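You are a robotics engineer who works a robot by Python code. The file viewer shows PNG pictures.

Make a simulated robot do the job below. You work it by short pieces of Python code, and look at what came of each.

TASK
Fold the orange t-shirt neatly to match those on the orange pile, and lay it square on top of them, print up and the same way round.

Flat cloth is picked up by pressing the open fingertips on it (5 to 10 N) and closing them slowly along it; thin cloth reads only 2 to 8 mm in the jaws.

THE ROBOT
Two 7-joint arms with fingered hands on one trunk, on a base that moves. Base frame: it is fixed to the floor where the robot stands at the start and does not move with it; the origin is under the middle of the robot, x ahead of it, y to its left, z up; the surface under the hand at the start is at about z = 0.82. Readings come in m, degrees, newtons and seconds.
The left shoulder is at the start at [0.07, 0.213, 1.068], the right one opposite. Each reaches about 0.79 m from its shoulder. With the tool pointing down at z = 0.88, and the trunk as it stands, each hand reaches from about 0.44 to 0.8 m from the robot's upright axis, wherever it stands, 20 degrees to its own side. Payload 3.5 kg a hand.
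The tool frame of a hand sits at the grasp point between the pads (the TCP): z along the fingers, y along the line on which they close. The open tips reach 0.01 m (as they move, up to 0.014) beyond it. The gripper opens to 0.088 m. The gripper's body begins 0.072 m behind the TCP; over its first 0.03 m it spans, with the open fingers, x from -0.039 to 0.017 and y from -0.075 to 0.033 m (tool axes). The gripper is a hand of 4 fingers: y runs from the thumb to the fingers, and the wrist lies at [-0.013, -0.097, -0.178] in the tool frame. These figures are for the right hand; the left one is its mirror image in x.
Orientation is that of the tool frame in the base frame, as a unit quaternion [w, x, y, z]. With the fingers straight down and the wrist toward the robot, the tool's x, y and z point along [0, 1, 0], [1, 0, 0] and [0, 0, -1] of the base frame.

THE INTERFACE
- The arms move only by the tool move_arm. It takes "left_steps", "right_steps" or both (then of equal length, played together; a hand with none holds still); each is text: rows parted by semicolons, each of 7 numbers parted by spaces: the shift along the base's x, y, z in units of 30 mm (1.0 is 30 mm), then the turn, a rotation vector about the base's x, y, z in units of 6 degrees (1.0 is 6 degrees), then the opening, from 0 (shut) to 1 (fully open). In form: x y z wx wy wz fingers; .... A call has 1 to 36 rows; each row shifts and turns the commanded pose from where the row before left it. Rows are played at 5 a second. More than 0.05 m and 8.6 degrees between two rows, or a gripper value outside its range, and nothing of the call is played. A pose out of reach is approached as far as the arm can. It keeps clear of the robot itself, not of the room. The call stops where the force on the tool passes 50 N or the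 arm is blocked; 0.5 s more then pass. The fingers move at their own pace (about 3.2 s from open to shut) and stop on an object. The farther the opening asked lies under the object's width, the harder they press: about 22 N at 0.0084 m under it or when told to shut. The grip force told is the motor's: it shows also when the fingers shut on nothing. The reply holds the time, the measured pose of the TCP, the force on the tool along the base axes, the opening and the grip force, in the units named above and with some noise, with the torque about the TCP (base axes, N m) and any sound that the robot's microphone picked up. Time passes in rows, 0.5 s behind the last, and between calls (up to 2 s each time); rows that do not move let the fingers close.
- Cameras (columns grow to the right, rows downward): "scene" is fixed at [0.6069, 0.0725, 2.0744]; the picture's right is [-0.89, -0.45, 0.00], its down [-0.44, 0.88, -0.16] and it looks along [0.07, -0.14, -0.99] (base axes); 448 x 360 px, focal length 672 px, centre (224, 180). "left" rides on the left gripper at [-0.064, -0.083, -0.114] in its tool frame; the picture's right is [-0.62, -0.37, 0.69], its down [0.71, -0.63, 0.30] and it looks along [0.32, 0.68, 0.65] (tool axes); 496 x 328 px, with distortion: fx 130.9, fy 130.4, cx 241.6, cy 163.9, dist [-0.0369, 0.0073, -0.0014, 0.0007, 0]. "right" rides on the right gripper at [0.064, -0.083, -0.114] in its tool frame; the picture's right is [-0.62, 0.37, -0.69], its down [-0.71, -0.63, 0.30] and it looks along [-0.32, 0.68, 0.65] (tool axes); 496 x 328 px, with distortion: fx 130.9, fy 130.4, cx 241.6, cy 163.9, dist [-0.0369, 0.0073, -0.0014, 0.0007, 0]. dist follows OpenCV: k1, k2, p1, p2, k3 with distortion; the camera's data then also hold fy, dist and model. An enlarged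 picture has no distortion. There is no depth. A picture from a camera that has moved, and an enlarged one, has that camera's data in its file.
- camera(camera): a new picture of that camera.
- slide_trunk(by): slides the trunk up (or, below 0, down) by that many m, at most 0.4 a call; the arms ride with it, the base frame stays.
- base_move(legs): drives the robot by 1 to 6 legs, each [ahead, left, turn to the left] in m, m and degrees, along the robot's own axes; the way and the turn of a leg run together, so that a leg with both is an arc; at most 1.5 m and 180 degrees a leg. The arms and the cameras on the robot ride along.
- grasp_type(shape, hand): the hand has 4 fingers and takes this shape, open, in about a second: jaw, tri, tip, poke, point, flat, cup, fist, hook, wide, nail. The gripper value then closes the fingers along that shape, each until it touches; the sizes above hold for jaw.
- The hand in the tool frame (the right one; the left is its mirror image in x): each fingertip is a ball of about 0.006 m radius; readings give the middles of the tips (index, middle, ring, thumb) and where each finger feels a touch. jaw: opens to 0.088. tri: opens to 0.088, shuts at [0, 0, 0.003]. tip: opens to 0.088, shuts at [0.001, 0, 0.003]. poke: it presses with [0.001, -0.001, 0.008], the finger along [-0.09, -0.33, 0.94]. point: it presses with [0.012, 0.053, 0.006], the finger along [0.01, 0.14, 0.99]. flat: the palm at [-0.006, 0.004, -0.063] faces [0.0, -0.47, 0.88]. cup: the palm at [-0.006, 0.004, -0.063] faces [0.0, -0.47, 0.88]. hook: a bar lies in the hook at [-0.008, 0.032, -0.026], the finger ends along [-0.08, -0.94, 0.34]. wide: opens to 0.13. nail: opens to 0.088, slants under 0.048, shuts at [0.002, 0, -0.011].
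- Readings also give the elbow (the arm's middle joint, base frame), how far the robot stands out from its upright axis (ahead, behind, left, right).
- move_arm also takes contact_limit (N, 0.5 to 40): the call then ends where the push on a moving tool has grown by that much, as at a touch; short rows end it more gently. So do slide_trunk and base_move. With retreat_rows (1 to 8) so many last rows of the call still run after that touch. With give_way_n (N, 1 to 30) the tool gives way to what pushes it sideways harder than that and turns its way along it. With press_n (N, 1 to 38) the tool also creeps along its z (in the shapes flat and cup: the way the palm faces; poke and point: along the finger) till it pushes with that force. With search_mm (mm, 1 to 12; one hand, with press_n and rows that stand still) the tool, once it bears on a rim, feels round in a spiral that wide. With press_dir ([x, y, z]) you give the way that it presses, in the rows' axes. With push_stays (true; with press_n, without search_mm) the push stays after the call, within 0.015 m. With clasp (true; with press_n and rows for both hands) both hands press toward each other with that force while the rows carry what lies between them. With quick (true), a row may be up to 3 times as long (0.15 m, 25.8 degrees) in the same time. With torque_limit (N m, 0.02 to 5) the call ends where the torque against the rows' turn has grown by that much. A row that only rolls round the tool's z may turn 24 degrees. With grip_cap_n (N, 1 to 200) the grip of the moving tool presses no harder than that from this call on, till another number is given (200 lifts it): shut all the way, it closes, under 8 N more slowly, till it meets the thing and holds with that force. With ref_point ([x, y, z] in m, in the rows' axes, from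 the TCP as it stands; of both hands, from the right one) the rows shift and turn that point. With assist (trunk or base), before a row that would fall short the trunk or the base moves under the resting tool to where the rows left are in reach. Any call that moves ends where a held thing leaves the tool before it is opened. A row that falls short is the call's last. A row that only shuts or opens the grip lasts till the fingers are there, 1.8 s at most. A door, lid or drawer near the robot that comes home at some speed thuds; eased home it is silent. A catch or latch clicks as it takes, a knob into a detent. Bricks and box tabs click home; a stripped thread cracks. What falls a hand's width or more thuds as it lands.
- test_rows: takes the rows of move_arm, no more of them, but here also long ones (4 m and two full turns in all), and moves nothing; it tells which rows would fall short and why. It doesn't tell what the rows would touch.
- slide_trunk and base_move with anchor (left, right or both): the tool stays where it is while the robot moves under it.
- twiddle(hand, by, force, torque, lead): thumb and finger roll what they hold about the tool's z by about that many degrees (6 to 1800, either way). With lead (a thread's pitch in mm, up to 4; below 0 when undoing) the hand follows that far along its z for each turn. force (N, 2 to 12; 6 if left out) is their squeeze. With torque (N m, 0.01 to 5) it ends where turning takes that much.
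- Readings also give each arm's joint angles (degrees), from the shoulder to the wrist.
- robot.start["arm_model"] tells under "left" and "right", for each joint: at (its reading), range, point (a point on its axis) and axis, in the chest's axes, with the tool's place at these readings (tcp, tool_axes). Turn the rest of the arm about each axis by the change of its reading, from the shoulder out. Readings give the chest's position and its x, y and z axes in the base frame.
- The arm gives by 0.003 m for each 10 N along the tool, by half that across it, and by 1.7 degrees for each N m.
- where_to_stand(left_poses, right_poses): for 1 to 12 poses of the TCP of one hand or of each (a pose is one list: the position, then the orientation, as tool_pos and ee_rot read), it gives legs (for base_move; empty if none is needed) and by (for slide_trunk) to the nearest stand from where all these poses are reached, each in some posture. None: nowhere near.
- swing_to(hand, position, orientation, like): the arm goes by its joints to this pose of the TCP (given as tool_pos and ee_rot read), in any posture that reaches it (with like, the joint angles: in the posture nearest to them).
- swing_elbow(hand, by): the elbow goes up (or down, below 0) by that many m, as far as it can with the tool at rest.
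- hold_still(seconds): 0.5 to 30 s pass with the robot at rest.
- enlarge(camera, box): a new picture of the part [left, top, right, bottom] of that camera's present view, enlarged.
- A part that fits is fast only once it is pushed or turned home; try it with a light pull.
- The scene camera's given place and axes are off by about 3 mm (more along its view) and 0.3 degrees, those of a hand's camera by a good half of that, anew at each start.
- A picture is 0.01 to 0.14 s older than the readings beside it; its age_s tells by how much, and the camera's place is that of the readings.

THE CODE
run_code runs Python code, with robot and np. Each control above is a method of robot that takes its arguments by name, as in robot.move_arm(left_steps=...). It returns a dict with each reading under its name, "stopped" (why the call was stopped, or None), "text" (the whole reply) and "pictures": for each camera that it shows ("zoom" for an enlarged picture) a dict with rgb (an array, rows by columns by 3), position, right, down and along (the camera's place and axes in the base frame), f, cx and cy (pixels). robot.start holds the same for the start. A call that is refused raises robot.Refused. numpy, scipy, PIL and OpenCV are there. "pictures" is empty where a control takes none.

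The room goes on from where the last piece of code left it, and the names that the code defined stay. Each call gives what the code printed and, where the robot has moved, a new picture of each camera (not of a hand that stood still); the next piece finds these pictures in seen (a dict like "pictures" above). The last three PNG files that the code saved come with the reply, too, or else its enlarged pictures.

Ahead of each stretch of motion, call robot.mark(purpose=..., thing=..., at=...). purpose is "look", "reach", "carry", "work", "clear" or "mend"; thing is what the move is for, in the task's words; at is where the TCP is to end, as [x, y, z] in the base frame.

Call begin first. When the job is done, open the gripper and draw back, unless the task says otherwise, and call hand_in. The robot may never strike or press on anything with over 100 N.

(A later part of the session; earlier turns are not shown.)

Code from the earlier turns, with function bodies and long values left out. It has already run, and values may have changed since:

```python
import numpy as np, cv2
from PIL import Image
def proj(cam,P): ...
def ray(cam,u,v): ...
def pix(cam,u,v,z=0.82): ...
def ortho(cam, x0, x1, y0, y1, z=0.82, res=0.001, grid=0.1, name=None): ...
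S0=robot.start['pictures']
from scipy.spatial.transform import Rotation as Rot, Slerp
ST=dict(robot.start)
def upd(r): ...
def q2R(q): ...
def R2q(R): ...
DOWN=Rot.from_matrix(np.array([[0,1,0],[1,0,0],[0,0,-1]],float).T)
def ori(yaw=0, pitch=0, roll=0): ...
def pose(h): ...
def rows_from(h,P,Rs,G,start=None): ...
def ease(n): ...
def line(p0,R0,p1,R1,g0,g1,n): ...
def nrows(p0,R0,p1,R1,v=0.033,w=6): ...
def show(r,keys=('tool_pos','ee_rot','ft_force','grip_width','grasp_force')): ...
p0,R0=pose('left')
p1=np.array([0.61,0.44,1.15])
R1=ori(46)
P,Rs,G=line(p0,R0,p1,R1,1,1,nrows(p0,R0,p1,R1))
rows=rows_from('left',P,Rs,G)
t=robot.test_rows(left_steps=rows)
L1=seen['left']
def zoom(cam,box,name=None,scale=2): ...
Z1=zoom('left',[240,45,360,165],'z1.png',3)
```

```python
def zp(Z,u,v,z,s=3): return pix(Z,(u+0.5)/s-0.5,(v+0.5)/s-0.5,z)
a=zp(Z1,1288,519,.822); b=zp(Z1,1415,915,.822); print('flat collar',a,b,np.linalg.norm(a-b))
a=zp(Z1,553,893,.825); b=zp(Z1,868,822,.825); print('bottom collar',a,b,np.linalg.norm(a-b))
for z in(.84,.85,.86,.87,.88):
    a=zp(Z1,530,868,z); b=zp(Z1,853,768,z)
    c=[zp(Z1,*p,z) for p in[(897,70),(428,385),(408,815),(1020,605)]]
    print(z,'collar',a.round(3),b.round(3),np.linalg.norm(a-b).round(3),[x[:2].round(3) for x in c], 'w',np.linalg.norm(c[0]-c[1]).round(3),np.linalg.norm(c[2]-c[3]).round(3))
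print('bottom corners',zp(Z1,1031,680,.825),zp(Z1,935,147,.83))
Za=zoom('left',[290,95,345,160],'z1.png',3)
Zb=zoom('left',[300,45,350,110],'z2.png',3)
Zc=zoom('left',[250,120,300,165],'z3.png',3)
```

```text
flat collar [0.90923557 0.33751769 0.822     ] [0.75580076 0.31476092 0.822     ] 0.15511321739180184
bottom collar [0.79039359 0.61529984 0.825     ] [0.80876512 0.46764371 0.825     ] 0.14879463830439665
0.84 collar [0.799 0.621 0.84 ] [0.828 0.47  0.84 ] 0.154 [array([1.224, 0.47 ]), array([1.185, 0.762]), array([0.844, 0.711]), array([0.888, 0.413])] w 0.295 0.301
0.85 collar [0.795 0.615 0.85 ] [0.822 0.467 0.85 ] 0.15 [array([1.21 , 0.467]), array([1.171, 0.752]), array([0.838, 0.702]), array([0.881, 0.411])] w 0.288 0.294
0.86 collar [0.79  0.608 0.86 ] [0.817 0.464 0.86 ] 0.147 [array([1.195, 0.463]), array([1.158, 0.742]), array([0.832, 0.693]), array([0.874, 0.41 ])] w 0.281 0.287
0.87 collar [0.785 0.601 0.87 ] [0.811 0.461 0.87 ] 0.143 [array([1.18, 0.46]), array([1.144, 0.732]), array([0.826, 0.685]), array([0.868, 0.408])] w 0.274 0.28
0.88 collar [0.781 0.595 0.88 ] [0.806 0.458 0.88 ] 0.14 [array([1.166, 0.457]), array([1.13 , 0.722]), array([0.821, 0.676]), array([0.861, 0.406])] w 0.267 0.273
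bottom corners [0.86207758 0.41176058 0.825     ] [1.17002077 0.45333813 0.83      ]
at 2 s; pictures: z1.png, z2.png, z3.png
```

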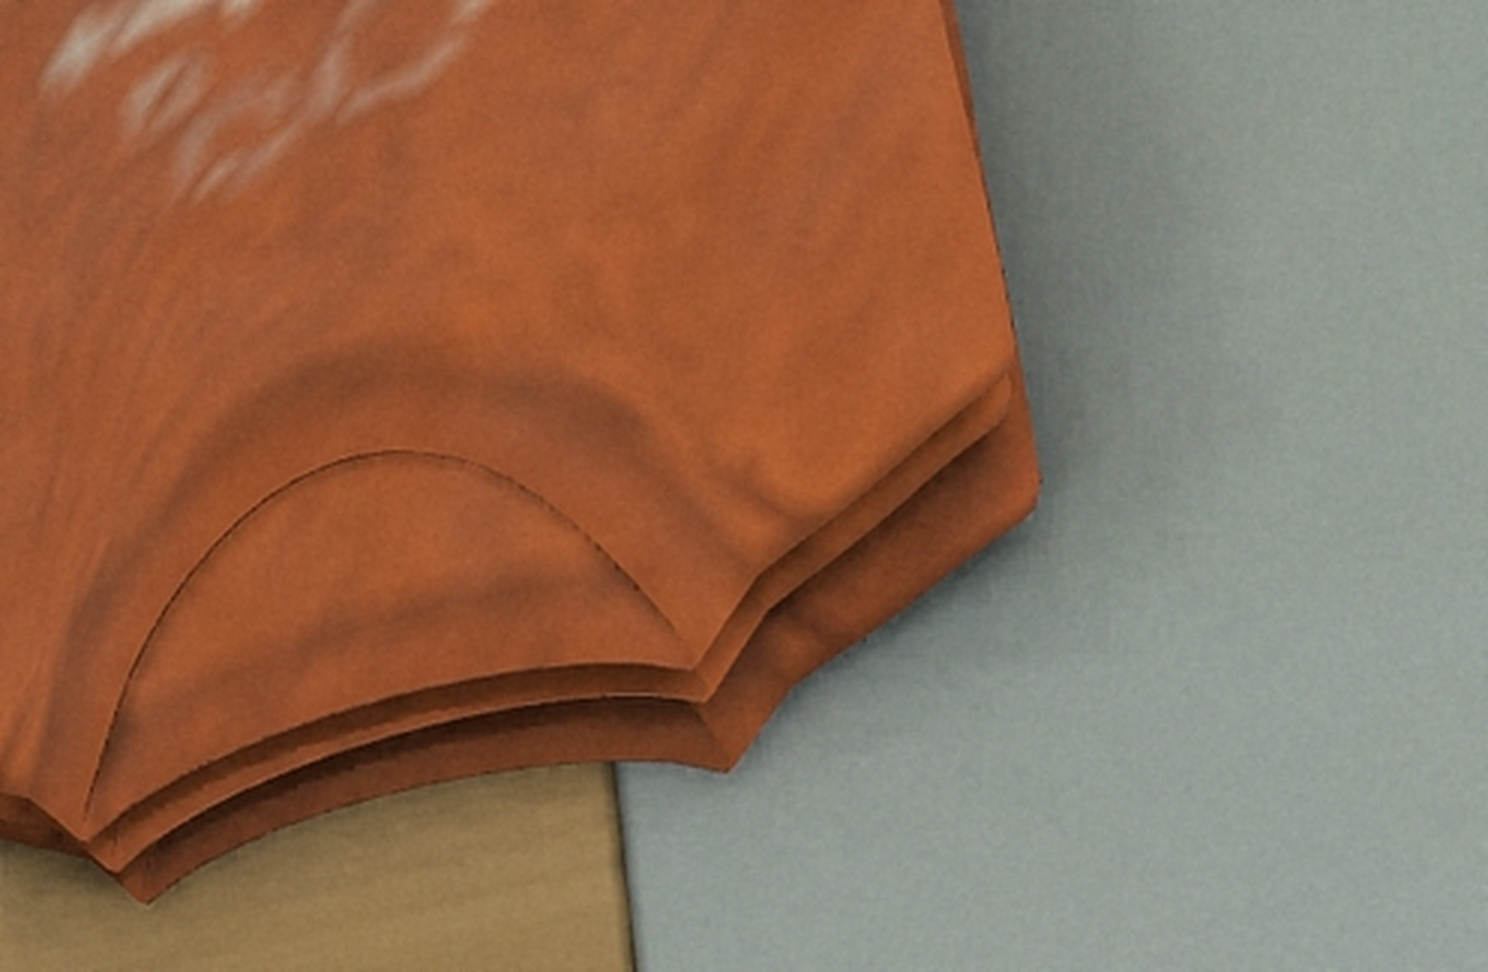

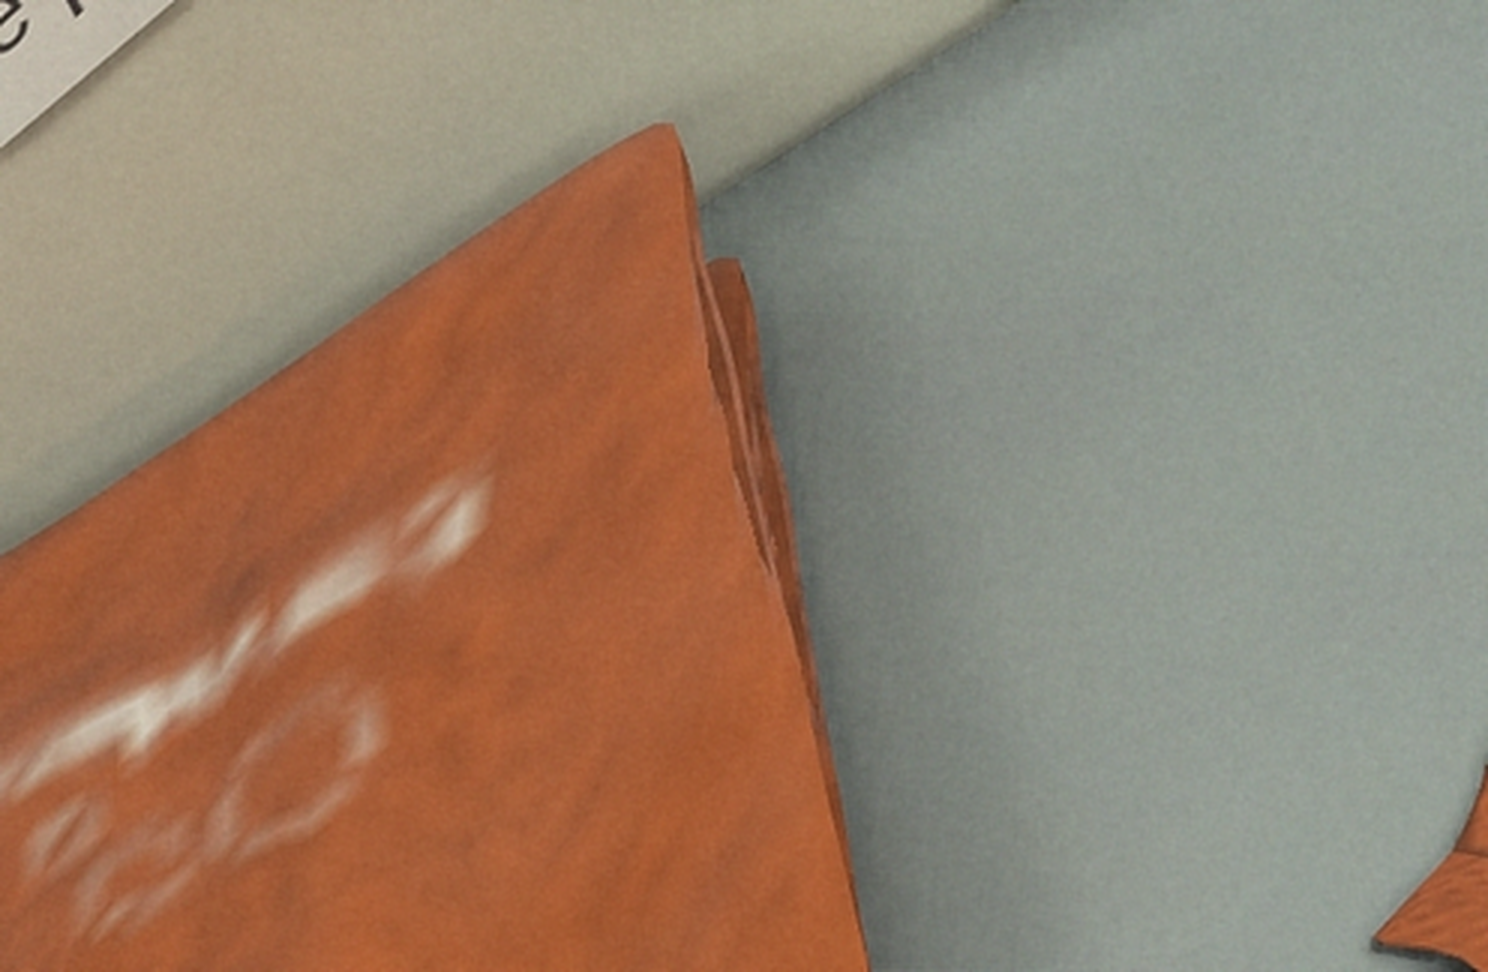

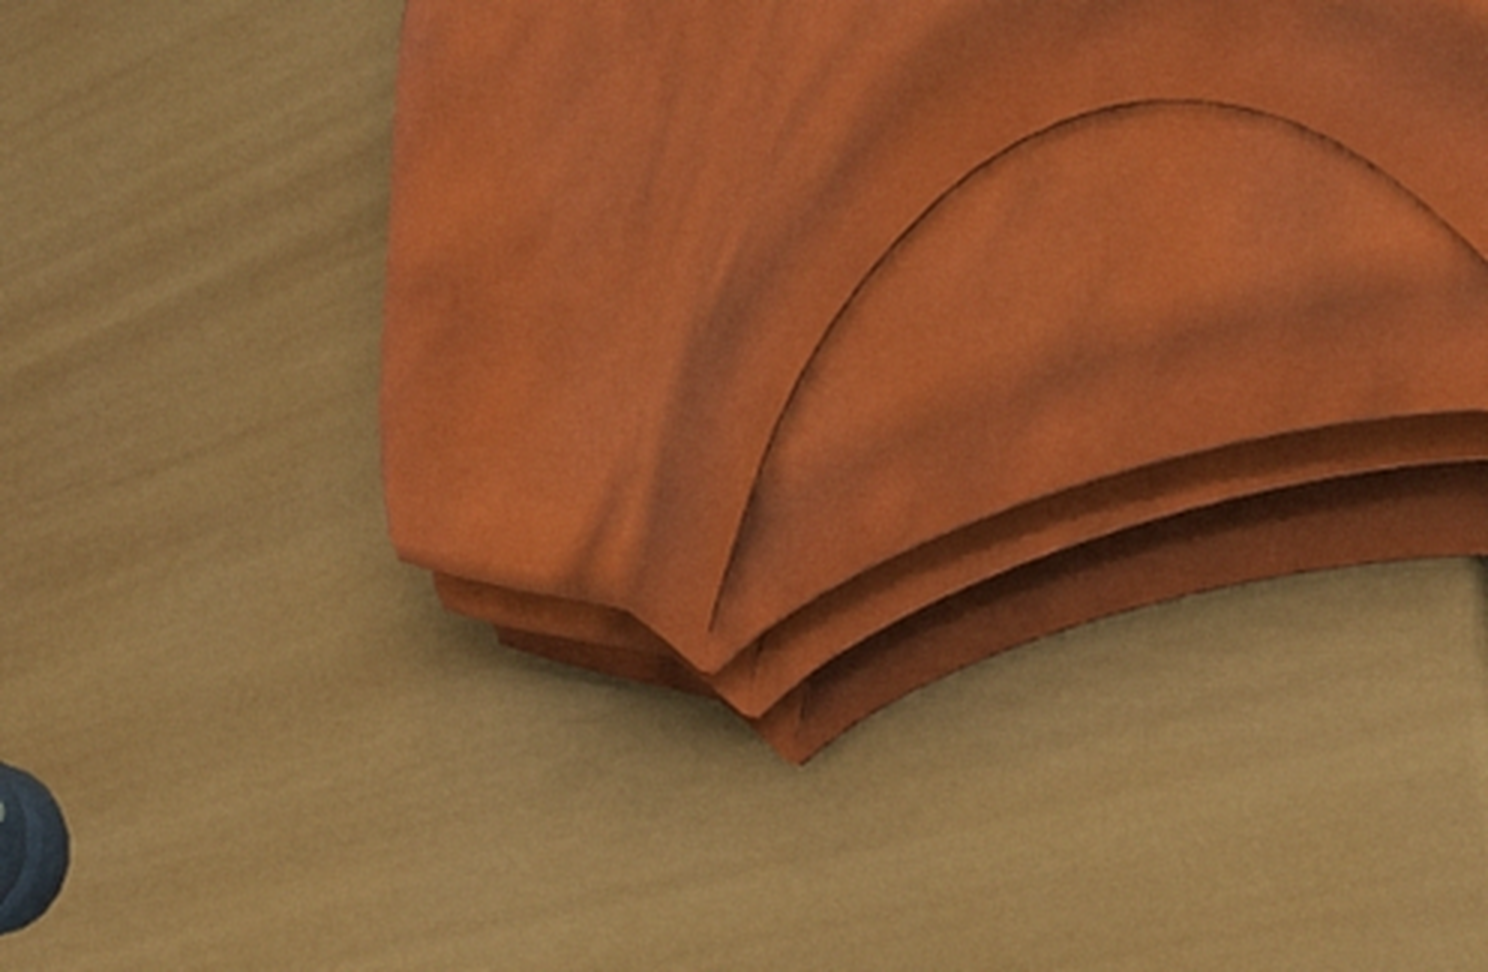

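```python
TH=8.3
cU=np.array([np.cos(np.radians(TH)),np.sin(np.radians(TH)),0]); cV=np.array([-cU[1],cU[0],0])
def W(u,v,z): return u*cU+v*cV+np.array([0,0,z])
def UV(p): p=np.asarray(p,float); return np.array([p@cU,p@cV,p[2]])
def orthoT(cam,u0,u1,v0,v1,z=0.822,res=0.001,grid=0.1,name=None):
    Rm=np.array([cU,cV,[0,0,1]])
    c=dict(cam)
    for k in('position','right','down','along'): c[k]=Rm@np.asarray(cam[k])
    return ortho(c,u0,u1,v0,v1,z,res,grid,name)
sc=robot.camera(camera='scene')['pictures']['scene']
for n,p in dict(hem_near=(905,140),armpit=(708,746),cuff_low=(787,741),cuff_tip=(850,998),collar_far=(43,1029),table_corner=(1147,25),edge=(822,1075),far1=(155,0),far2=(3,380),hem2=(478,2)).items():
    print(n,UV(zp(sc,*p,.822)).round(4))
for n,p in dict(collar_far=(725,478),collar_near=(770,550),shoulder=(866,584),cuff_tip=(1116,626),cuff_low=(1124,431),armpit=(1050,428),hem_far=(915,94),fartip=(700,357),farlow=(758,306),fararm=(766,316),farsh=(706,428),tablecorner=(836,873),tablefar=(897,45)).items():
    print('L',n,UV(zp(S0['left'],*p,.822)).round(4))
for n,p in dict(armpit=(383,325),cuff_low=(358,376),hem_near=(735,594),hem_far=(798,378),farlow=(663,183),fararm=(648,183),fartip=(625,102),tablecorner=(777,748)).items():
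    print('R',n,UV(zp(S0['right'],*p,.822)).round(4))
print('feet',UV(zp(S0['right'],88,425,0.02)).round(3),UV(zp(S0['right'],530,660,0.02)).round(3))
def PO(u,v,z,yaw=0,pitch=0,roll=0): return [*map(float,W(u,v,z)),*R2q(ori(TH+yaw,pitch,roll))]
for ul in(1.10,1.15,1.19):
    r=robot.where_to_stand(left_poses=[PO(ul,-0.03,.832)],right_poses=[PO(1.095,-0.48,.832)]); print(ul,r['text'])
r=robot.where_to_stand(left_poses=[PO(.54,-0.03,.832),PO(.92,-0.03,.84)],right_poses=[PO(.635,-0.48,.832),PO(.82,-0.48,.84)]); print(r['text'])
Zr=zoom('right',[0,60,300,328],'z1.png',3)
```

```text
hem_near [ 0.615  -0.5093  0.822 ]
armpit [ 0.6145 -0.0953  0.822 ]
cuff_low [ 0.569  -0.1136  0.822 ]
cuff_tip [0.4852 0.0226 0.822 ]
collar_far [0.9438 0.1934 0.822 ]
table_corner [ 0.4874 -0.6348  0.822 ]
edge [0.4876 0.0712 0.822 ]
far1 [ 1.1127 -0.4466  0.822 ]
far2 [ 1.114  -0.1755  0.822 ]
hem2 [ 0.9102 -0.512   0.822 ]
L collar_far [0.96   0.1768 0.822 ]
L collar_near [0.7916 0.198  0.822 ]
L shoulder [0.6567 0.1367 0.822 ]
L cuff_tip [0.4881 0.0243 0.822 ]
L cuff_low [ 0.5743 -0.1115  0.822 ]
L armpit [ 0.6208 -0.0916  0.822 ]
L hem_far [ 1.13   -0.5149  0.822 ]
L fartip [1.2631 0.035  0.822 ]
L farlow [ 1.1763 -0.1067  0.822 ]
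L fararm [ 1.1325 -0.0943  0.822 ]
L farsh [1.0909 0.1383 0.822 ]
L tablecorner [0.489  0.3591 0.822 ]
L tablefar [ 1.2754 -0.64    0.822 ]
R armpit [ 0.6155 -0.0848  0.822 ]
R cuff_low [ 0.5686 -0.1048  0.822 ]
R hem_near [ 0.6173 -0.5008  0.822 ]
R hem_far [ 1.1038 -0.5028  0.822 ]
R farlow [ 1.1747 -0.0985  0.822 ]
R fararm [ 1.1301 -0.0881  0.822 ]
R fartip [1.2586 0.0341 0.822 ]
R tablecorner [ 0.4863 -0.6246  0.822 ]
feet [0.597 0.313 0.02 ] [ 0.583 -0.568  0.02 ]
1.1 legs: [[0.525, -0.075, 0.0]]
by: 0.0
1.15 legs: [[0.525, -0.075, 0.0]]
by: 0.0
1.19 legs: [[0.525, -0.075, 0.0]]
by: 0.0
legs: [[0.375, -0.075, 0.0]]
by: 0.2
at 2 s; pictures: scene, z1.png
```

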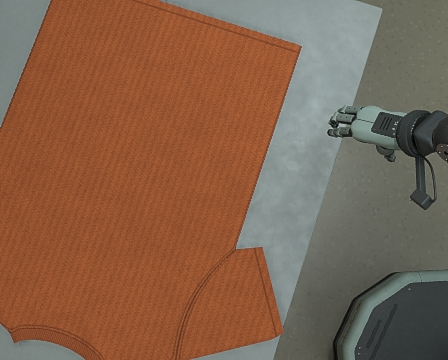

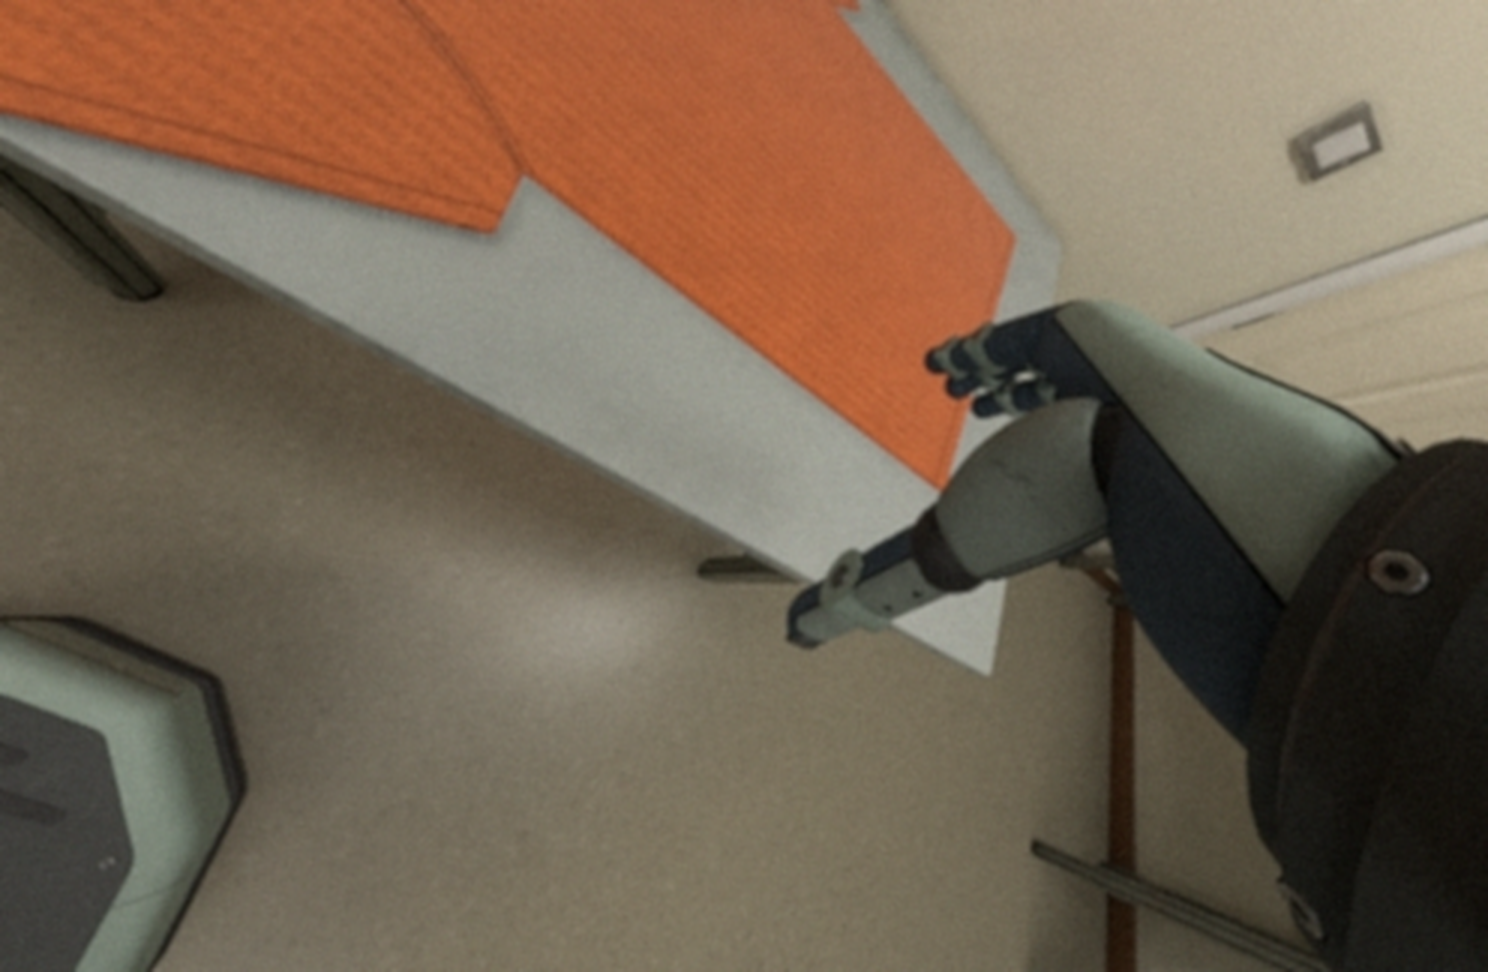

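```python
from scipy.optimize import least_squares
AM=robot.start['arm_model']
def rodr(a,t):
    K=np.array([[0,-a[2],a[1]],[a[2],0,-a[0]],[-a[1],a[0],0]]); return np.eye(3)+np.sin(t)*K+(1-np.cos(t))*K@K
MOD={h:dict(at=np.array(AM[h]['at']),rg=np.array(AM[h]['range']),pt=np.array(AM[h]['point']),ax=np.array([np.array(a)/np.linalg.norm(a) for a in AM[h]['axis']]),tcp=np.array(AM[h]['tcp']),T=Rot.from_matrix(np.array(AM[h]['tool_axes']).T).as_matrix()) for h in AM}
def fk(h,q,full=False):
    m=MOD[h]; R=np.eye(3); t=np.zeros(3); pts=[]; axs=[]
    for i in range(7):
        pts.append(R@m['pt'][i]+t); axs.append(R@m['ax'][i])
        Ri=rodr(m['ax'][i],np.radians(q[i]-m['at'][i])); ti=m['pt'][i]-Ri@m['pt'][i]
        t=R@ti+t; R=R@Ri
    if full: return R@m['tcp']+t,R@m['T'],np.array(pts),np.array(axs)
    return R@m['tcp']+t,R@m['T']
def chest(): return np.array(ST['chest position']),np.array(ST['chest axes']).T
c,Cx=chest()
for h in('left','right'):
    p,R=fk(h,ST[h+'_joint angles']); print(h,c+Cx@p,ST[h+'_tool_pos'],np.degrees((Rot.from_matrix(Cx@R)*pose(h)[1].inv()).magnitude()))
def ik(h,p,R,stand,q0=None,it=60,marg=4):
    # stand=(u0,v0,yaw rel. table,chest z)
    c=W(stand[0],stand[1],stand[3]); C=Rot.from_euler('z',TH+stand[2],degrees=True).as_matrix()
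    pl=C.T@(np.array(p)-c); Rl=C.T@R.as_matrix(); m=MOD[h]
    q=np.array(m['at'] if q0 is None else q0,float); lo=m['rg'][:,0]+marg; hi=m['rg'][:,1]-marg
    for k in range(it):
        pp,RR,pts,axs=fk(h,q,True)
        e=np.r_[pl-pp,0.25*Rot.from_matrix(Rl@RR.T).as_rotvec()]
        if np.linalg.norm(e)<2e-4: break
        J=np.vstack([np.cross(axs,pp-pts).T,0.25*axs.T]); w=np.ones(7)
        for _ in range(2):
            Jw=J*w; dq=np.degrees(w*(Jw.T@np.linalg.solve(Jw@Jw.T+4e-4*np.eye(6),e)))
            bad=((q<=lo+1e-6)&(dq<0))|((q>=hi-1e-6)&(dq>0))
            if not bad.any(): break
            w[bad]=0
        dq*=min(1,15/max(np.abs(dq).max(),1e-9)); q=np.clip(q+dq,lo,hi)
    pp,RR,pts,axs=fk(h,q,True)
    e=np.r_[pl-pp,0.25*Rot.from_matrix(Rl@RR.T).as_rotvec()]
    return q,np.linalg.norm(e),np.array([UV(c+C@x) for x in pts])
for cz in(1.0,1.07,1.15,1.27):
  for pitch in(-30,0,20,40):
    s=''
    ok=[d for d in np.arange(0.2,0.95,0.02) if ik('left',W(d,0.22,.832),ori(TH,pitch),(0,0,0,cz))[1]<0.002]
    print(cz,pitch,(round(min(ok),2),round(max(ok),2)) if ok else None)
```

```text
left [0.60698963 0.44059738 1.15283923] [0.6105, 0.4403, 1.1509] 0.2409343839483623
right [ 0.5136366  -0.2220263   1.04923404] [0.5166, -0.2224, 1.0469] 0.2618051323786046
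1.0 -30 (np.float64(0.32), np.float64(0.64))
1.0 0 (np.float64(0.42), np.float64(0.74))
1.0 20 (np.float64(0.48), np.float64(0.8))
1.0 40 (np.float64(0.5), np.float64(0.84))
1.07 -30 (np.float64(0.32), np.float64(0.64))
1.07 0 (np.float64(0.42), np.float64(0.74))
1.07 20 (np.float64(0.46), np.float64(0.8))
1.07 40 (np.float64(0.46), np.float64(0.82))
1.15 -30 (np.float64(0.3), np.float64(0.64))
1.15 0 (np.float64(0.38), np.float64(0.74))
1.15 20 (np.float64(0.4), np.float64(0.78))
1.15 40 (np.float64(0.42), np.float64(0.78))
1.27 -30 (np.float64(0.2), np.float64(0.6))
1.27 0 (np.float64(0.2), np.float64(0.68))
1.27 20 (np.float64(0.28), np.float64(0.72))
1.27 40 (np.float64(0.4), np.float64(0.72))
at 2 s; pictures: none, as the robot has not moved
```

```python
for cz in(1.07,1.12,1.17,1.21):
  for lat in(0.22,0.3,0.38):
    ok=[d for d in np.arange(0.2,0.85,0.01) if ik('left',W(d,lat,.832),ori(TH,0),(0,0,0,cz),marg=2)[1]<0.001]
    print(cz,lat,(round(float(min(ok)),2),round(float(max(ok)),2)) if ok else None)
q,e,pts=ik('left',W(.4,.25,.832),ori(TH,0),(0,0,0,1.17)); print(q.round(0),pts.round(2))
print(ST['robot x, y, heading'])
```

```text
1.07 0.22 (0.4, 0.75)
1.07 0.3 (0.38, 0.74)
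1.07 0.38 (0.32, 0.72)
1.12 0.22 (0.39, 0.74)
1.12 0.3 (0.36, 0.73)
1.12 0.38 (0.29, 0.71)
1.17 0.22 (0.35, 0.73)
1.17 0.3 (0.33, 0.72)
1.17 0.38 (0.21, 0.7)
1.21 0.22 (0.31, 0.72)
1.21 0.3 (0.27, 0.71)
1.21 0.38 (0.2, 0.69)
[109.  61.  38. 132.  32.  47. -41.] [[0.07 0.15 1.17]
 [0.07 0.21 1.17]
 [0.11 0.29 1.18]
 [0.22 0.46 1.2 ]
 [0.31 0.3  1.07]
 [0.3  0.26 1.01]
 [0.34 0.26 0.97]]
[0.0003, 0.0027, -0.0]
at 2 s; pictures: none, as the robot has not moved
```

```python
def stand_now():
    x,y,hd=ST['robot x, y, heading']; p=UV([x,y,0]); return p[0],p[1],hd-TH,ST['chest position'][2]
def leg_to(u,v,yaw,frm=None):
    x,y,hd=ST['robot x, y, heading'] if frm is None else frm
    t=W(u,v,0)[:2]-np.array([x,y]); dth=TH+yaw-hd; a=np.radians(hd+dth/2)
    k=1 if abs(dth)<1e-3 else np.radians(dth/2)/np.sin(np.radians(dth/2))
    return [float(k*(t[0]*np.cos(a)+t[1]*np.sin(a))),float(k*(-t[0]*np.sin(a)+t[1]*np.cos(a))),float(dth)]
leg=leg_to(0.165,-0.26,0); print(leg)
robot.mark(purpose='reach',thing='the near side of the orange t-shirt',at=W(0.535,0.0,0.88).tolist())
r=upd(robot.base_move(legs=[leg])); print(r['text']); print(stand_now())
```

```text
[0.18304841728455853, -0.25026756915815723, 8.3]
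time: 4.9
left_tool_pos: [0.7447, 0.2816, 1.1502]
left_ee_rot: [-0.001, 0.306, 0.952, -0.001]
left_ft_force: [-0.1, 0.3, -0.5]
left_wrist_torque: [-0.01, -0.03, -0.02]
left_grip_width: 0.0876
left_grasp_force: 0.0
left_shape: jaw
left_fingertips: [[-0.0049, 0.0491, 0.0026], [0.0088, 0.0493, 0.0032], [0.0228, 0.0501, -0.0003], [0.0003, -0.05, 0.0013]]
left_joint angles: [132.1, 11.0, -1.2, 25.8, 60.0, -58.7, -28.4]
left_elbow: [0.4651, 0.0692, 1.2397]
right_tool_pos: [0.7462, -0.3884, 1.0461]
right_ee_rot: [-0.001, 0.656, 0.755, 0.001]
right_ft_force: [-0.1, 0.1, 0.2]
right_wrist_torque: [-0.02, 0.02, -0.01]
right_grip_width: 0.0876
right_grasp_force: 0.1
right_shape: jaw
right_fingertips: [[0.005, 0.0495, 0.0026], [-0.0091, 0.0502, 0.0033], [-0.0231, 0.0497, -0.0006], [0.0002, -0.0498, 0.0006]]
right_joint angles: [152.8, 38.9, 48.5, 107.3, 60.8, -11.7, -25.6]
right_elbow: [0.4531, -0.5912, 1.275]
trunk travel left (down, up): [-0.631, 0.209]
robot x, y, heading: [0.2032, -0.2376, 8.2]
stands out: [0.66, 0.26, 0.5, 0.46]
chest position: [0.2069, -0.2412, 1.0676]
chest axes: [[0.9897, 0.143, -0.0041], [-0.143, 0.9897, 0.0005], [0.0041, 0.0001, 1.0]]
(np.float64(0.16677260698098334), np.float64(-0.2644445075261849), -0.10000000000000142, 1.0676)
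at 5 s; pictures: scene, right, left
```

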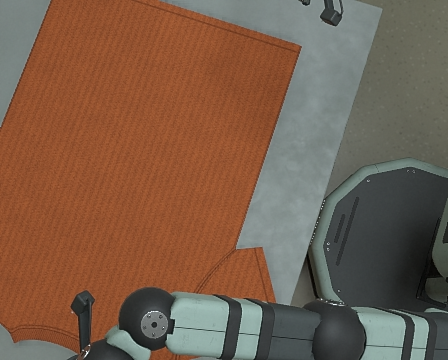

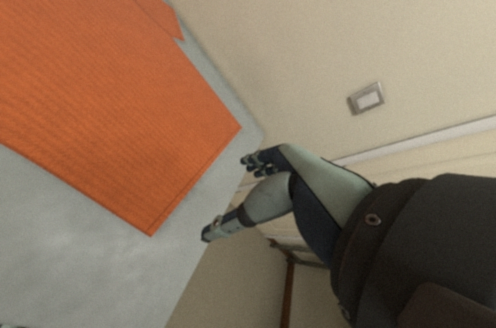

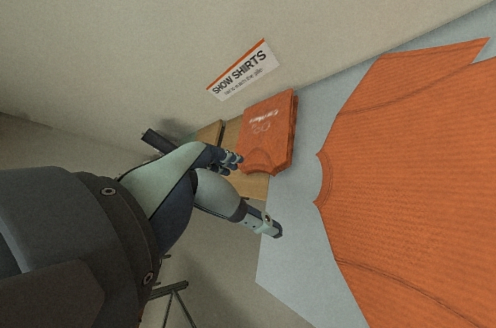

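```python
S1=dict(seen)
Z3=zoom('left',[225,80,325,185],'z1.png',3)
Zs=zoom('scene',[290,150,448,330],'z2.png',2)
orthoT(S1['left'],0.45,1.4,-0.3,0.7,res=0.001,name='o_l.png')
print({a:(b if a!='rgb' else b.shape) for a,b in Zs.items()})
```

```text
{'position': array([0.6069, 0.0725, 2.0744]), 'right': array([-0.8943, -0.4474,  0.    ]), 'down': array([-0.4415,  0.8826, -0.1617]), 'along': array([ 0.0724, -0.1446, -0.9868]), 'f': 1343.5, 'cx': 0.0, 'cy': 60.0, 'age_s': 0.089, 'rgb': (360, 448, 3)}
at 5 s; pictures: z1.png, z2.png, o_l.png
```

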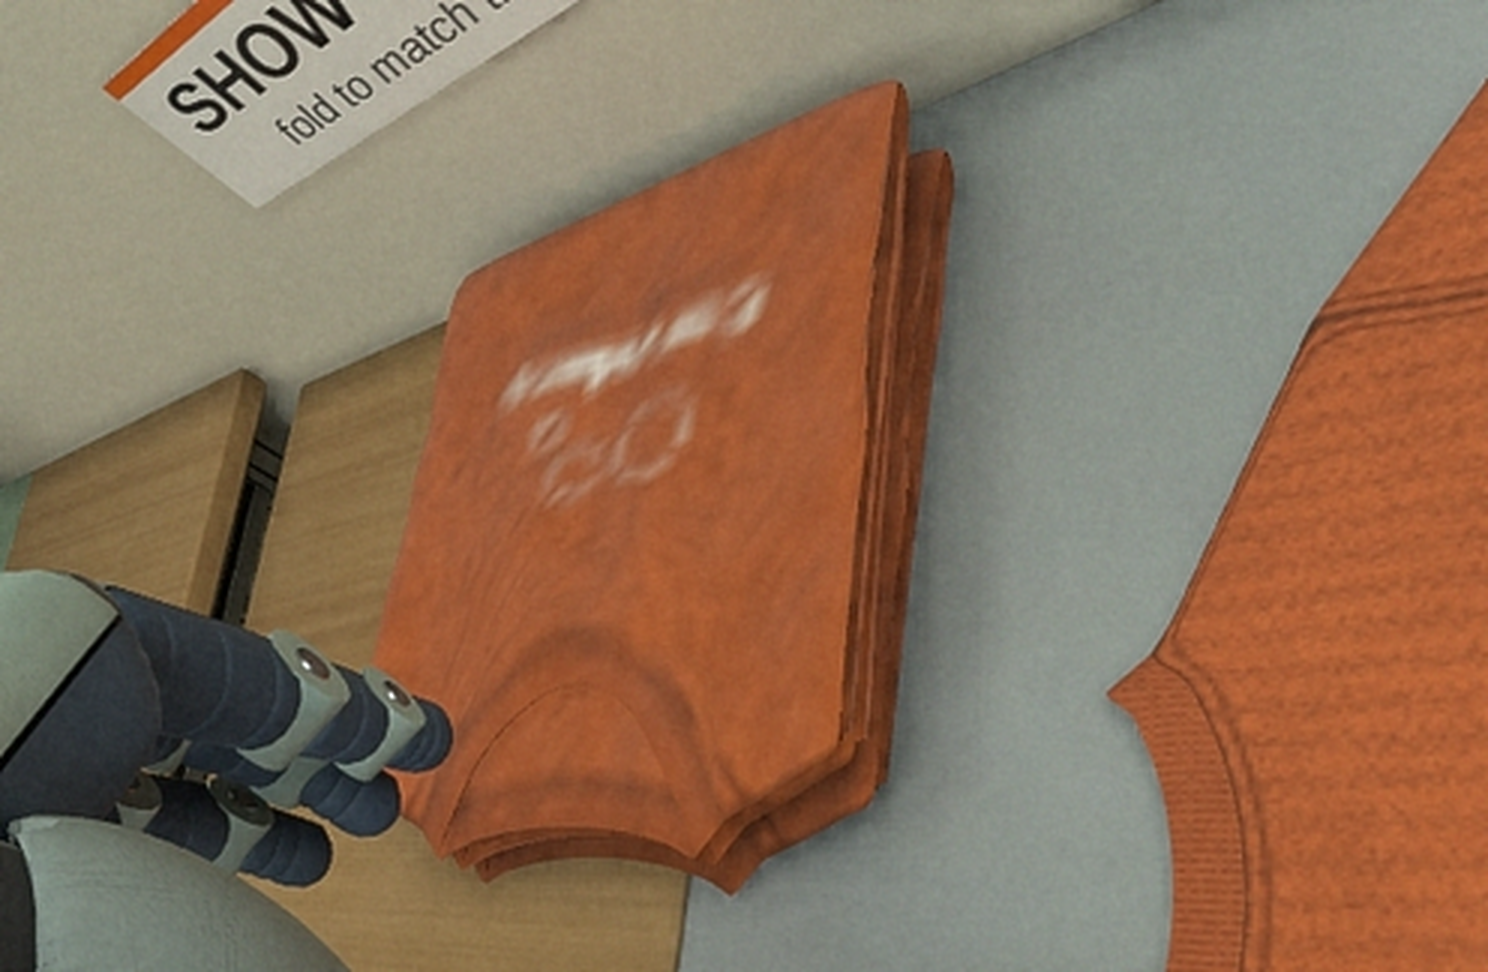

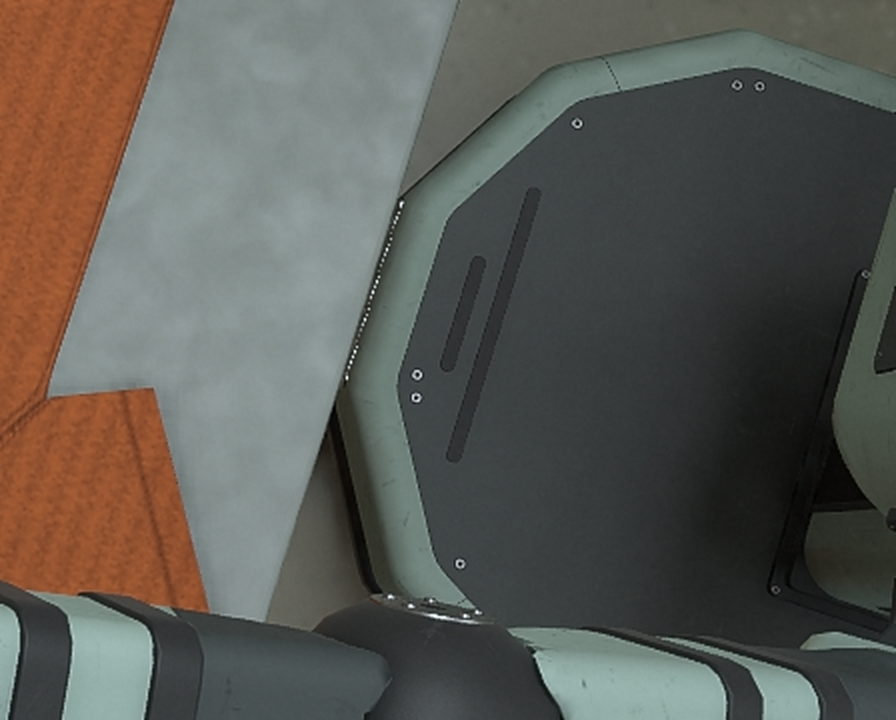

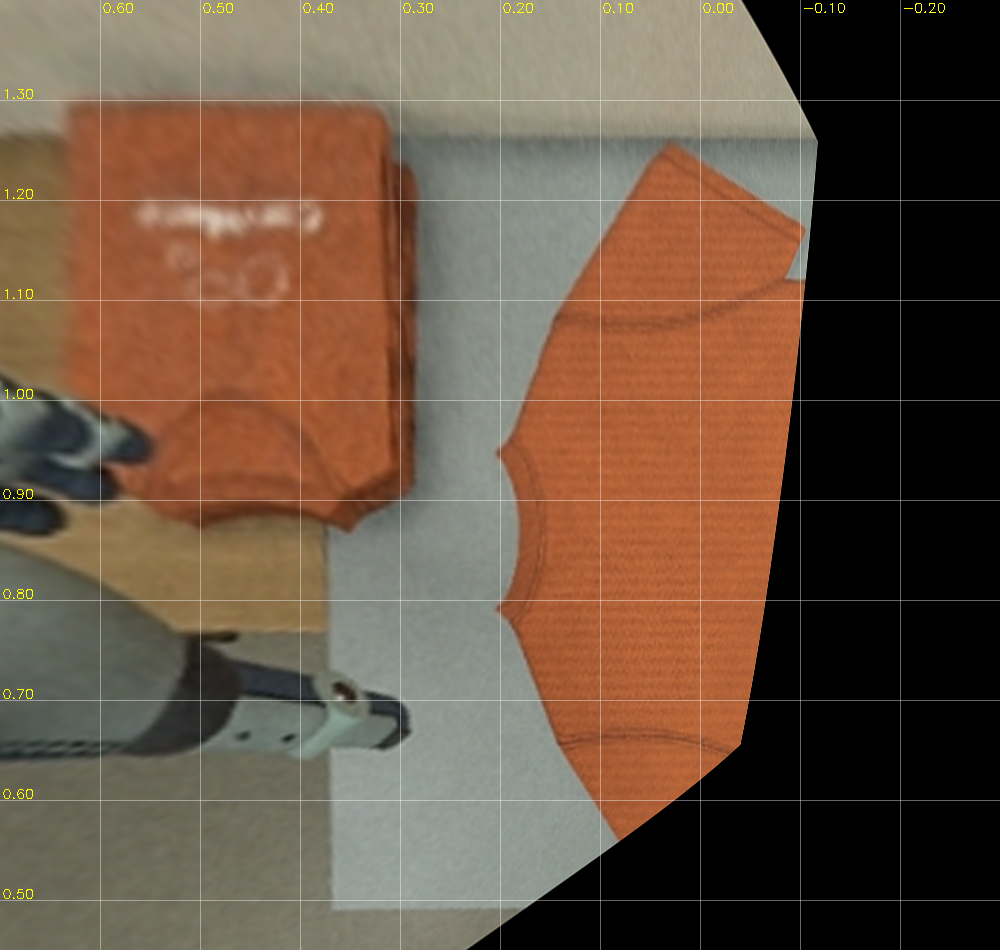

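```python
def tri(c1,p1,c2,p2,s1=3,s2=3):
    d1=ray(c1,(p1[0]+.5)/s1-.5,(p1[1]+.5)/s1-.5); d2=ray(c2,(p2[0]+.5)/s2-.5,(p2[1]+.5)/s2-.5)
    A=np.stack([d1,-d2],1); t=np.linalg.lstsq(A,c2['position']-c1['position'],rcond=None)[0]
    a=c1['position']+t[0]*d1; b=c2['position']+t[1]*d2
    return UV((a+b)/2).round(4),round(float(np.linalg.norm(a-b)),4)
for n,a,b in [('flat collar',(1288,519),(1108,696)),('top collar L',(527,867),(442,858)),('top collar R',(853,768),(698,858)),('bot collar L',(553,893),(488,883)),('bot collar R',(868,822),(734,896)),('near R',(1020,605),(842,738)),('far R',(897,70),(895,82)),('far L',(428,385),(466,277)),('bot farR',(935,147),(946,151)),('sign',(225,339),(257,208)),('sign2',(94,212),(104,90)),('desk',(240,548),(302,386))]:
    print(n,tri(Z1,a,Z3,b))
for z in(0.2,0.3,0.4,0.6,0.8):
    print(z,[ (UV(zp(Zs,*p,z,2))-[0.1668,-0.2644,0]).round(3)[:2] for p in[(832,410),(893,190),(775,590),(866,274),(400,385),(450,215),(745,30),(400,200)]])
```

```text
flat collar (array([0.9434, 0.2029, 0.8278]), 0.0019)
top collar L (array([0.8694, 0.4879, 0.8643]), 0.0027)
top collar R (array([0.8715, 0.3394, 0.8658]), 0.0008)
bot collar L (array([0.8682, 0.4921, 0.8274]), 0.0031)
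bot collar R (array([0.8651, 0.3446, 0.8284]), 0.002)
near R (array([0.9159, 0.2783, 0.8727]), 0.001)
far R (array([1.2153, 0.2837, 0.8826]), 0.0004)
far L (array([1.2317, 0.5561, 0.8742]), 0.0003)
bot farR (array([1.2108, 0.2789, 0.8392]), 0.0003)
sign (array([1.2533, 0.6496, 0.9719]), 0.0011)
sign2 (array([1.252 , 0.6494, 1.0792]), 0.0012)
desk (array([1.2521, 0.7776, 0.8328]), 0.0014)
0.2 [array([-0.072, -0.031]), array([-0.071, -0.193]), array([-0.067,  0.1  ]), array([-0.069, -0.13 ]), array([0.218, 0.047]), array([ 0.22 , -0.078]), array([ 0.059, -0.271]), array([ 0.256, -0.077])]
0.3 [array([-0.044, -0.016]), array([-0.044, -0.17 ]), array([-0.04 ,  0.108]), array([-0.042, -0.11 ]), array([0.23 , 0.058]), array([ 0.232, -0.061]), array([ 0.079, -0.243]), array([ 0.266, -0.06 ])]
0.4 [array([-0.017, -0.001]), array([-0.016, -0.146]), array([-0.013,  0.116]), array([-0.014, -0.089]), array([0.242, 0.068]), array([ 0.244, -0.043]), array([ 0.1  , -0.216]), array([ 0.276, -0.043])]
0.6 [array([0.038, 0.029]), array([ 0.039, -0.099]), array([0.042, 0.132]), array([ 0.04 , -0.049]), array([0.266, 0.09 ]), array([ 0.267, -0.009]), array([ 0.141, -0.16 ]), array([ 0.296, -0.008])]
0.8 [array([0.093, 0.059]), array([ 0.094, -0.052]), array([0.096, 0.148]), array([ 0.095, -0.009]), array([0.291, 0.111]), array([0.291, 0.026]), array([ 0.182, -0.105]), array([0.316, 0.027])]
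at 5 s; pictures: none, as the robot has not moved
```

```python
r=upd(robot.slide_trunk(by=0.10,anchor='both')); show(r); print(stand_now(),ST['left_joint angles'],ST['right_joint angles'])
Zs2=zoom('scene',[290,150,448,330],'z2.png',2)
```

```text
t 6.9 stopped: None
  left {'tool_pos': [0.7435, 0.2815, 1.1482], 'ee_rot': [-0.001, 0.305, 0.952, -0.002], 'ft_force': [-0.3, 0.0, -0.1], 'grip_width': 0.0876, 'grasp_force': 0.1}
  right {'tool_pos': [0.7456, -0.3876, 1.0461], 'ee_rot': [-0.001, 0.656, 0.755, 0.002], 'ft_force': [0.5, 0.3, 0.1], 'grip_width': 0.0876, 'grasp_force': 0.1}
(np.float64(0.16687155955989025), np.float64(-0.264458943146285), -0.10000000000000142, 1.1652) [136.6, 26.4, 28.2, 54.8, 66.5, -20.5, -24.0] [142.8, 42.1, 44.8, 116.0, 53.9, 3.7, -21.7]
at 7 s; pictures: scene, z2.png
```

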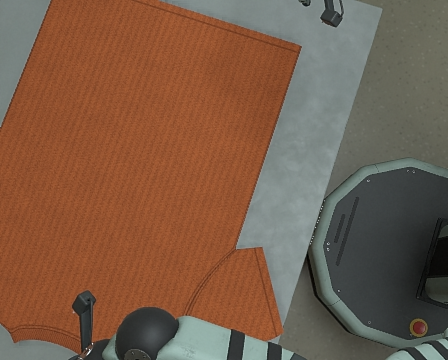

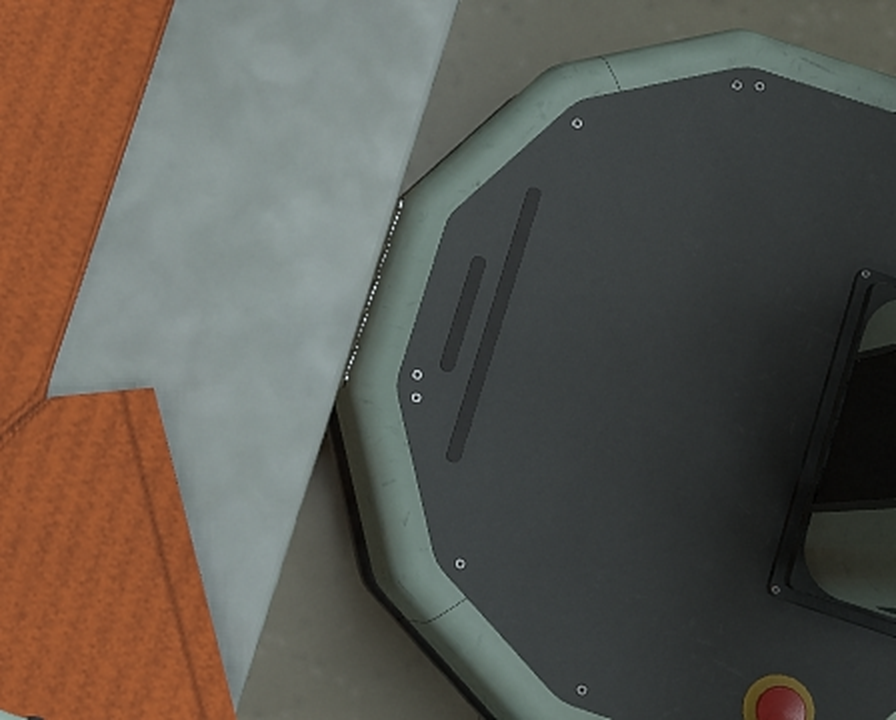

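```python
GR={'left':1.0,'right':1.0}
def plan2(tg,n=None,v=0.033):
    # tg: hand -> (p,R,g)
    if n is None: n=max(nrows(*pose(h),t[0],t[1],v) for h,t in tg.items())
    out={}
    for h,(p1,R1,g) in tg.items():
        p0,R0=pose(h); P,Rs,G=line(p0,R0,p1,R1,GR[h],g,n); out[h+'_steps']=rows_from(h,P,Rs,G)
    return out
def ok(steps):
    t=robot.test_rows(**steps)['text']; good='would fall short' not in t
    if not good: print(t)
    return good
def go(steps,**kw):
    r=upd(robot.move_arm(**steps,**kw))
    for h in('left','right'):
        if h+'_steps' in steps: GR[h]=float(steps[h+'_steps'].split()[-1])
    rep(r); return r
def rep(r):
    print('t',r.get('time'),'stopped:',r.get('stopped'))
    for h in('left','right'):
        p,R=pose(h); e=(Rot.from_euler('z',-TH,degrees=True)*R*DOWN.inv()).as_euler('ZXY',degrees=True)
        print(' ',h,UV(p).round(4),'yaw/roll/pitch',(e*[1,1,-1]).round(1),'F',ST[h+'_ft_force'],'w',ST[h+'_grip_width'],'gf',ST[h+'_grasp_force'])
    ex=[l for l in r['text'].split('\n') if not any(l.startswith(k) for k in('time','left_','right_','trunk','robot x','stands','chest'))]
    ex+=[l for l in r['text'].split('\n') if 'touch' in l and l not in ex]
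    if ex: print('  ',ex)
tg={'left':(W(0.533,0.0,0.862),ori(TH),0.45),'right':(W(0.647,-0.482,0.862),ori(TH),0.45)}
st=plan2(tg)
if ok(st):
    robot.mark(purpose='reach',thing='the near sleeve and hem corner of the orange t-shirt',at=tg['left'][0].tolist())
    r=go(st); print(ST['left_fingertips'],ST['right_fingertips'],ST['left_joint angles'])
```

```text
t 10.7 stopped: None
  left [ 5.316e-01 -5.000e-04  8.643e-01] yaw/roll/pitch [-0.   0.1 -0.1] F [0.1, 0.3, -0.1] w 0.0394 gf 0.1
  right [ 0.6461 -0.4825  0.8625] yaw/roll/pitch [-0.  0. -0.] F [0.1, 0.2, -0.1] w 0.0401 gf 0.0
   ["left joints allow a turn about the tool's z of: [190.0, 0.0]", "right joints allow a turn about the tool's z of: [230.0, -210.0]"]
[[-0.0052, 0.0261, 0.0043], [0.0091, 0.0257, 0.0033], [0.023, 0.0272, 0.0001], [0.0001, -0.0271, 0.0021]] [[0.005, 0.0262, 0.0028], [-0.0093, 0.0258, 0.0029], [-0.0231, 0.027, -0.0002], [0.0, -0.0268, 0.0013]] [129.8, 68.1, 21.6, 143.0, 36.1, 46.0, -40.1]
at 11 s; pictures: scene, right, left
```

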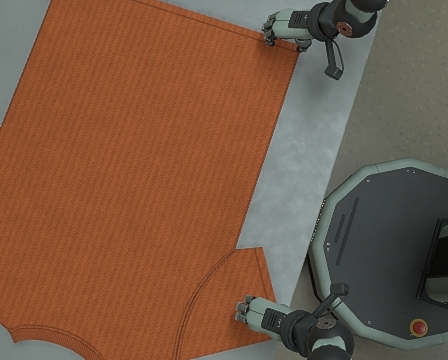

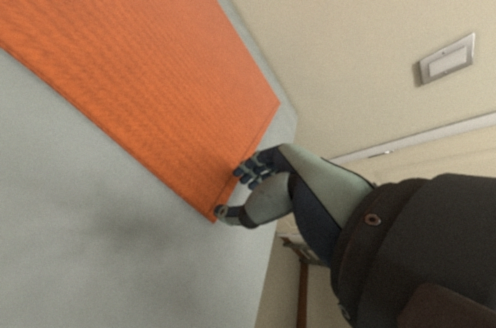

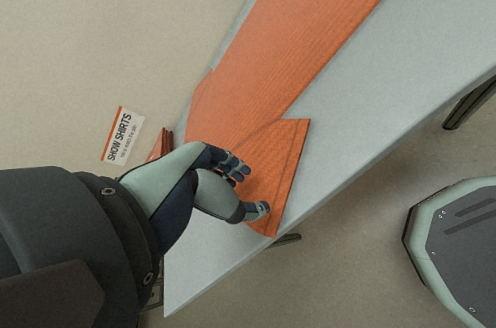

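```python
np.set_printoptions(suppress=True,precision=4,linewidth=160)
def tips(h):
    p,R=pose(h); return np.array([p+R.apply(t) for t in ST[h+'_fingertips']])
def landing(h,z,name,box=None,cam=None):
    Z=robot.enlarge(camera=h,box=box or ([170,130,310,250] if h=='right' else [185,130,325,250]))['pictures']['zoom']
    im=cv2.resize(Z['rgb'],None,fx=2,fy=2,interpolation=cv2.INTER_CUBIC)
    for t in tips(h):
        for P,c in((t,(0,255,0)),([t[0],t[1],z],(255,255,0))):
            q=(proj(Z,P)+.5)*2-.5; cv2.circle(im,(int(q[0]),int(q[1])),4,c,1)
    Image.fromarray(im).save(name); return Z
ZL=landing('left',0.822,'z1.png'); ZR=landing('right',0.822,'z2.png')
```

```text
at 11 s; pictures: z1.png, z2.png
```

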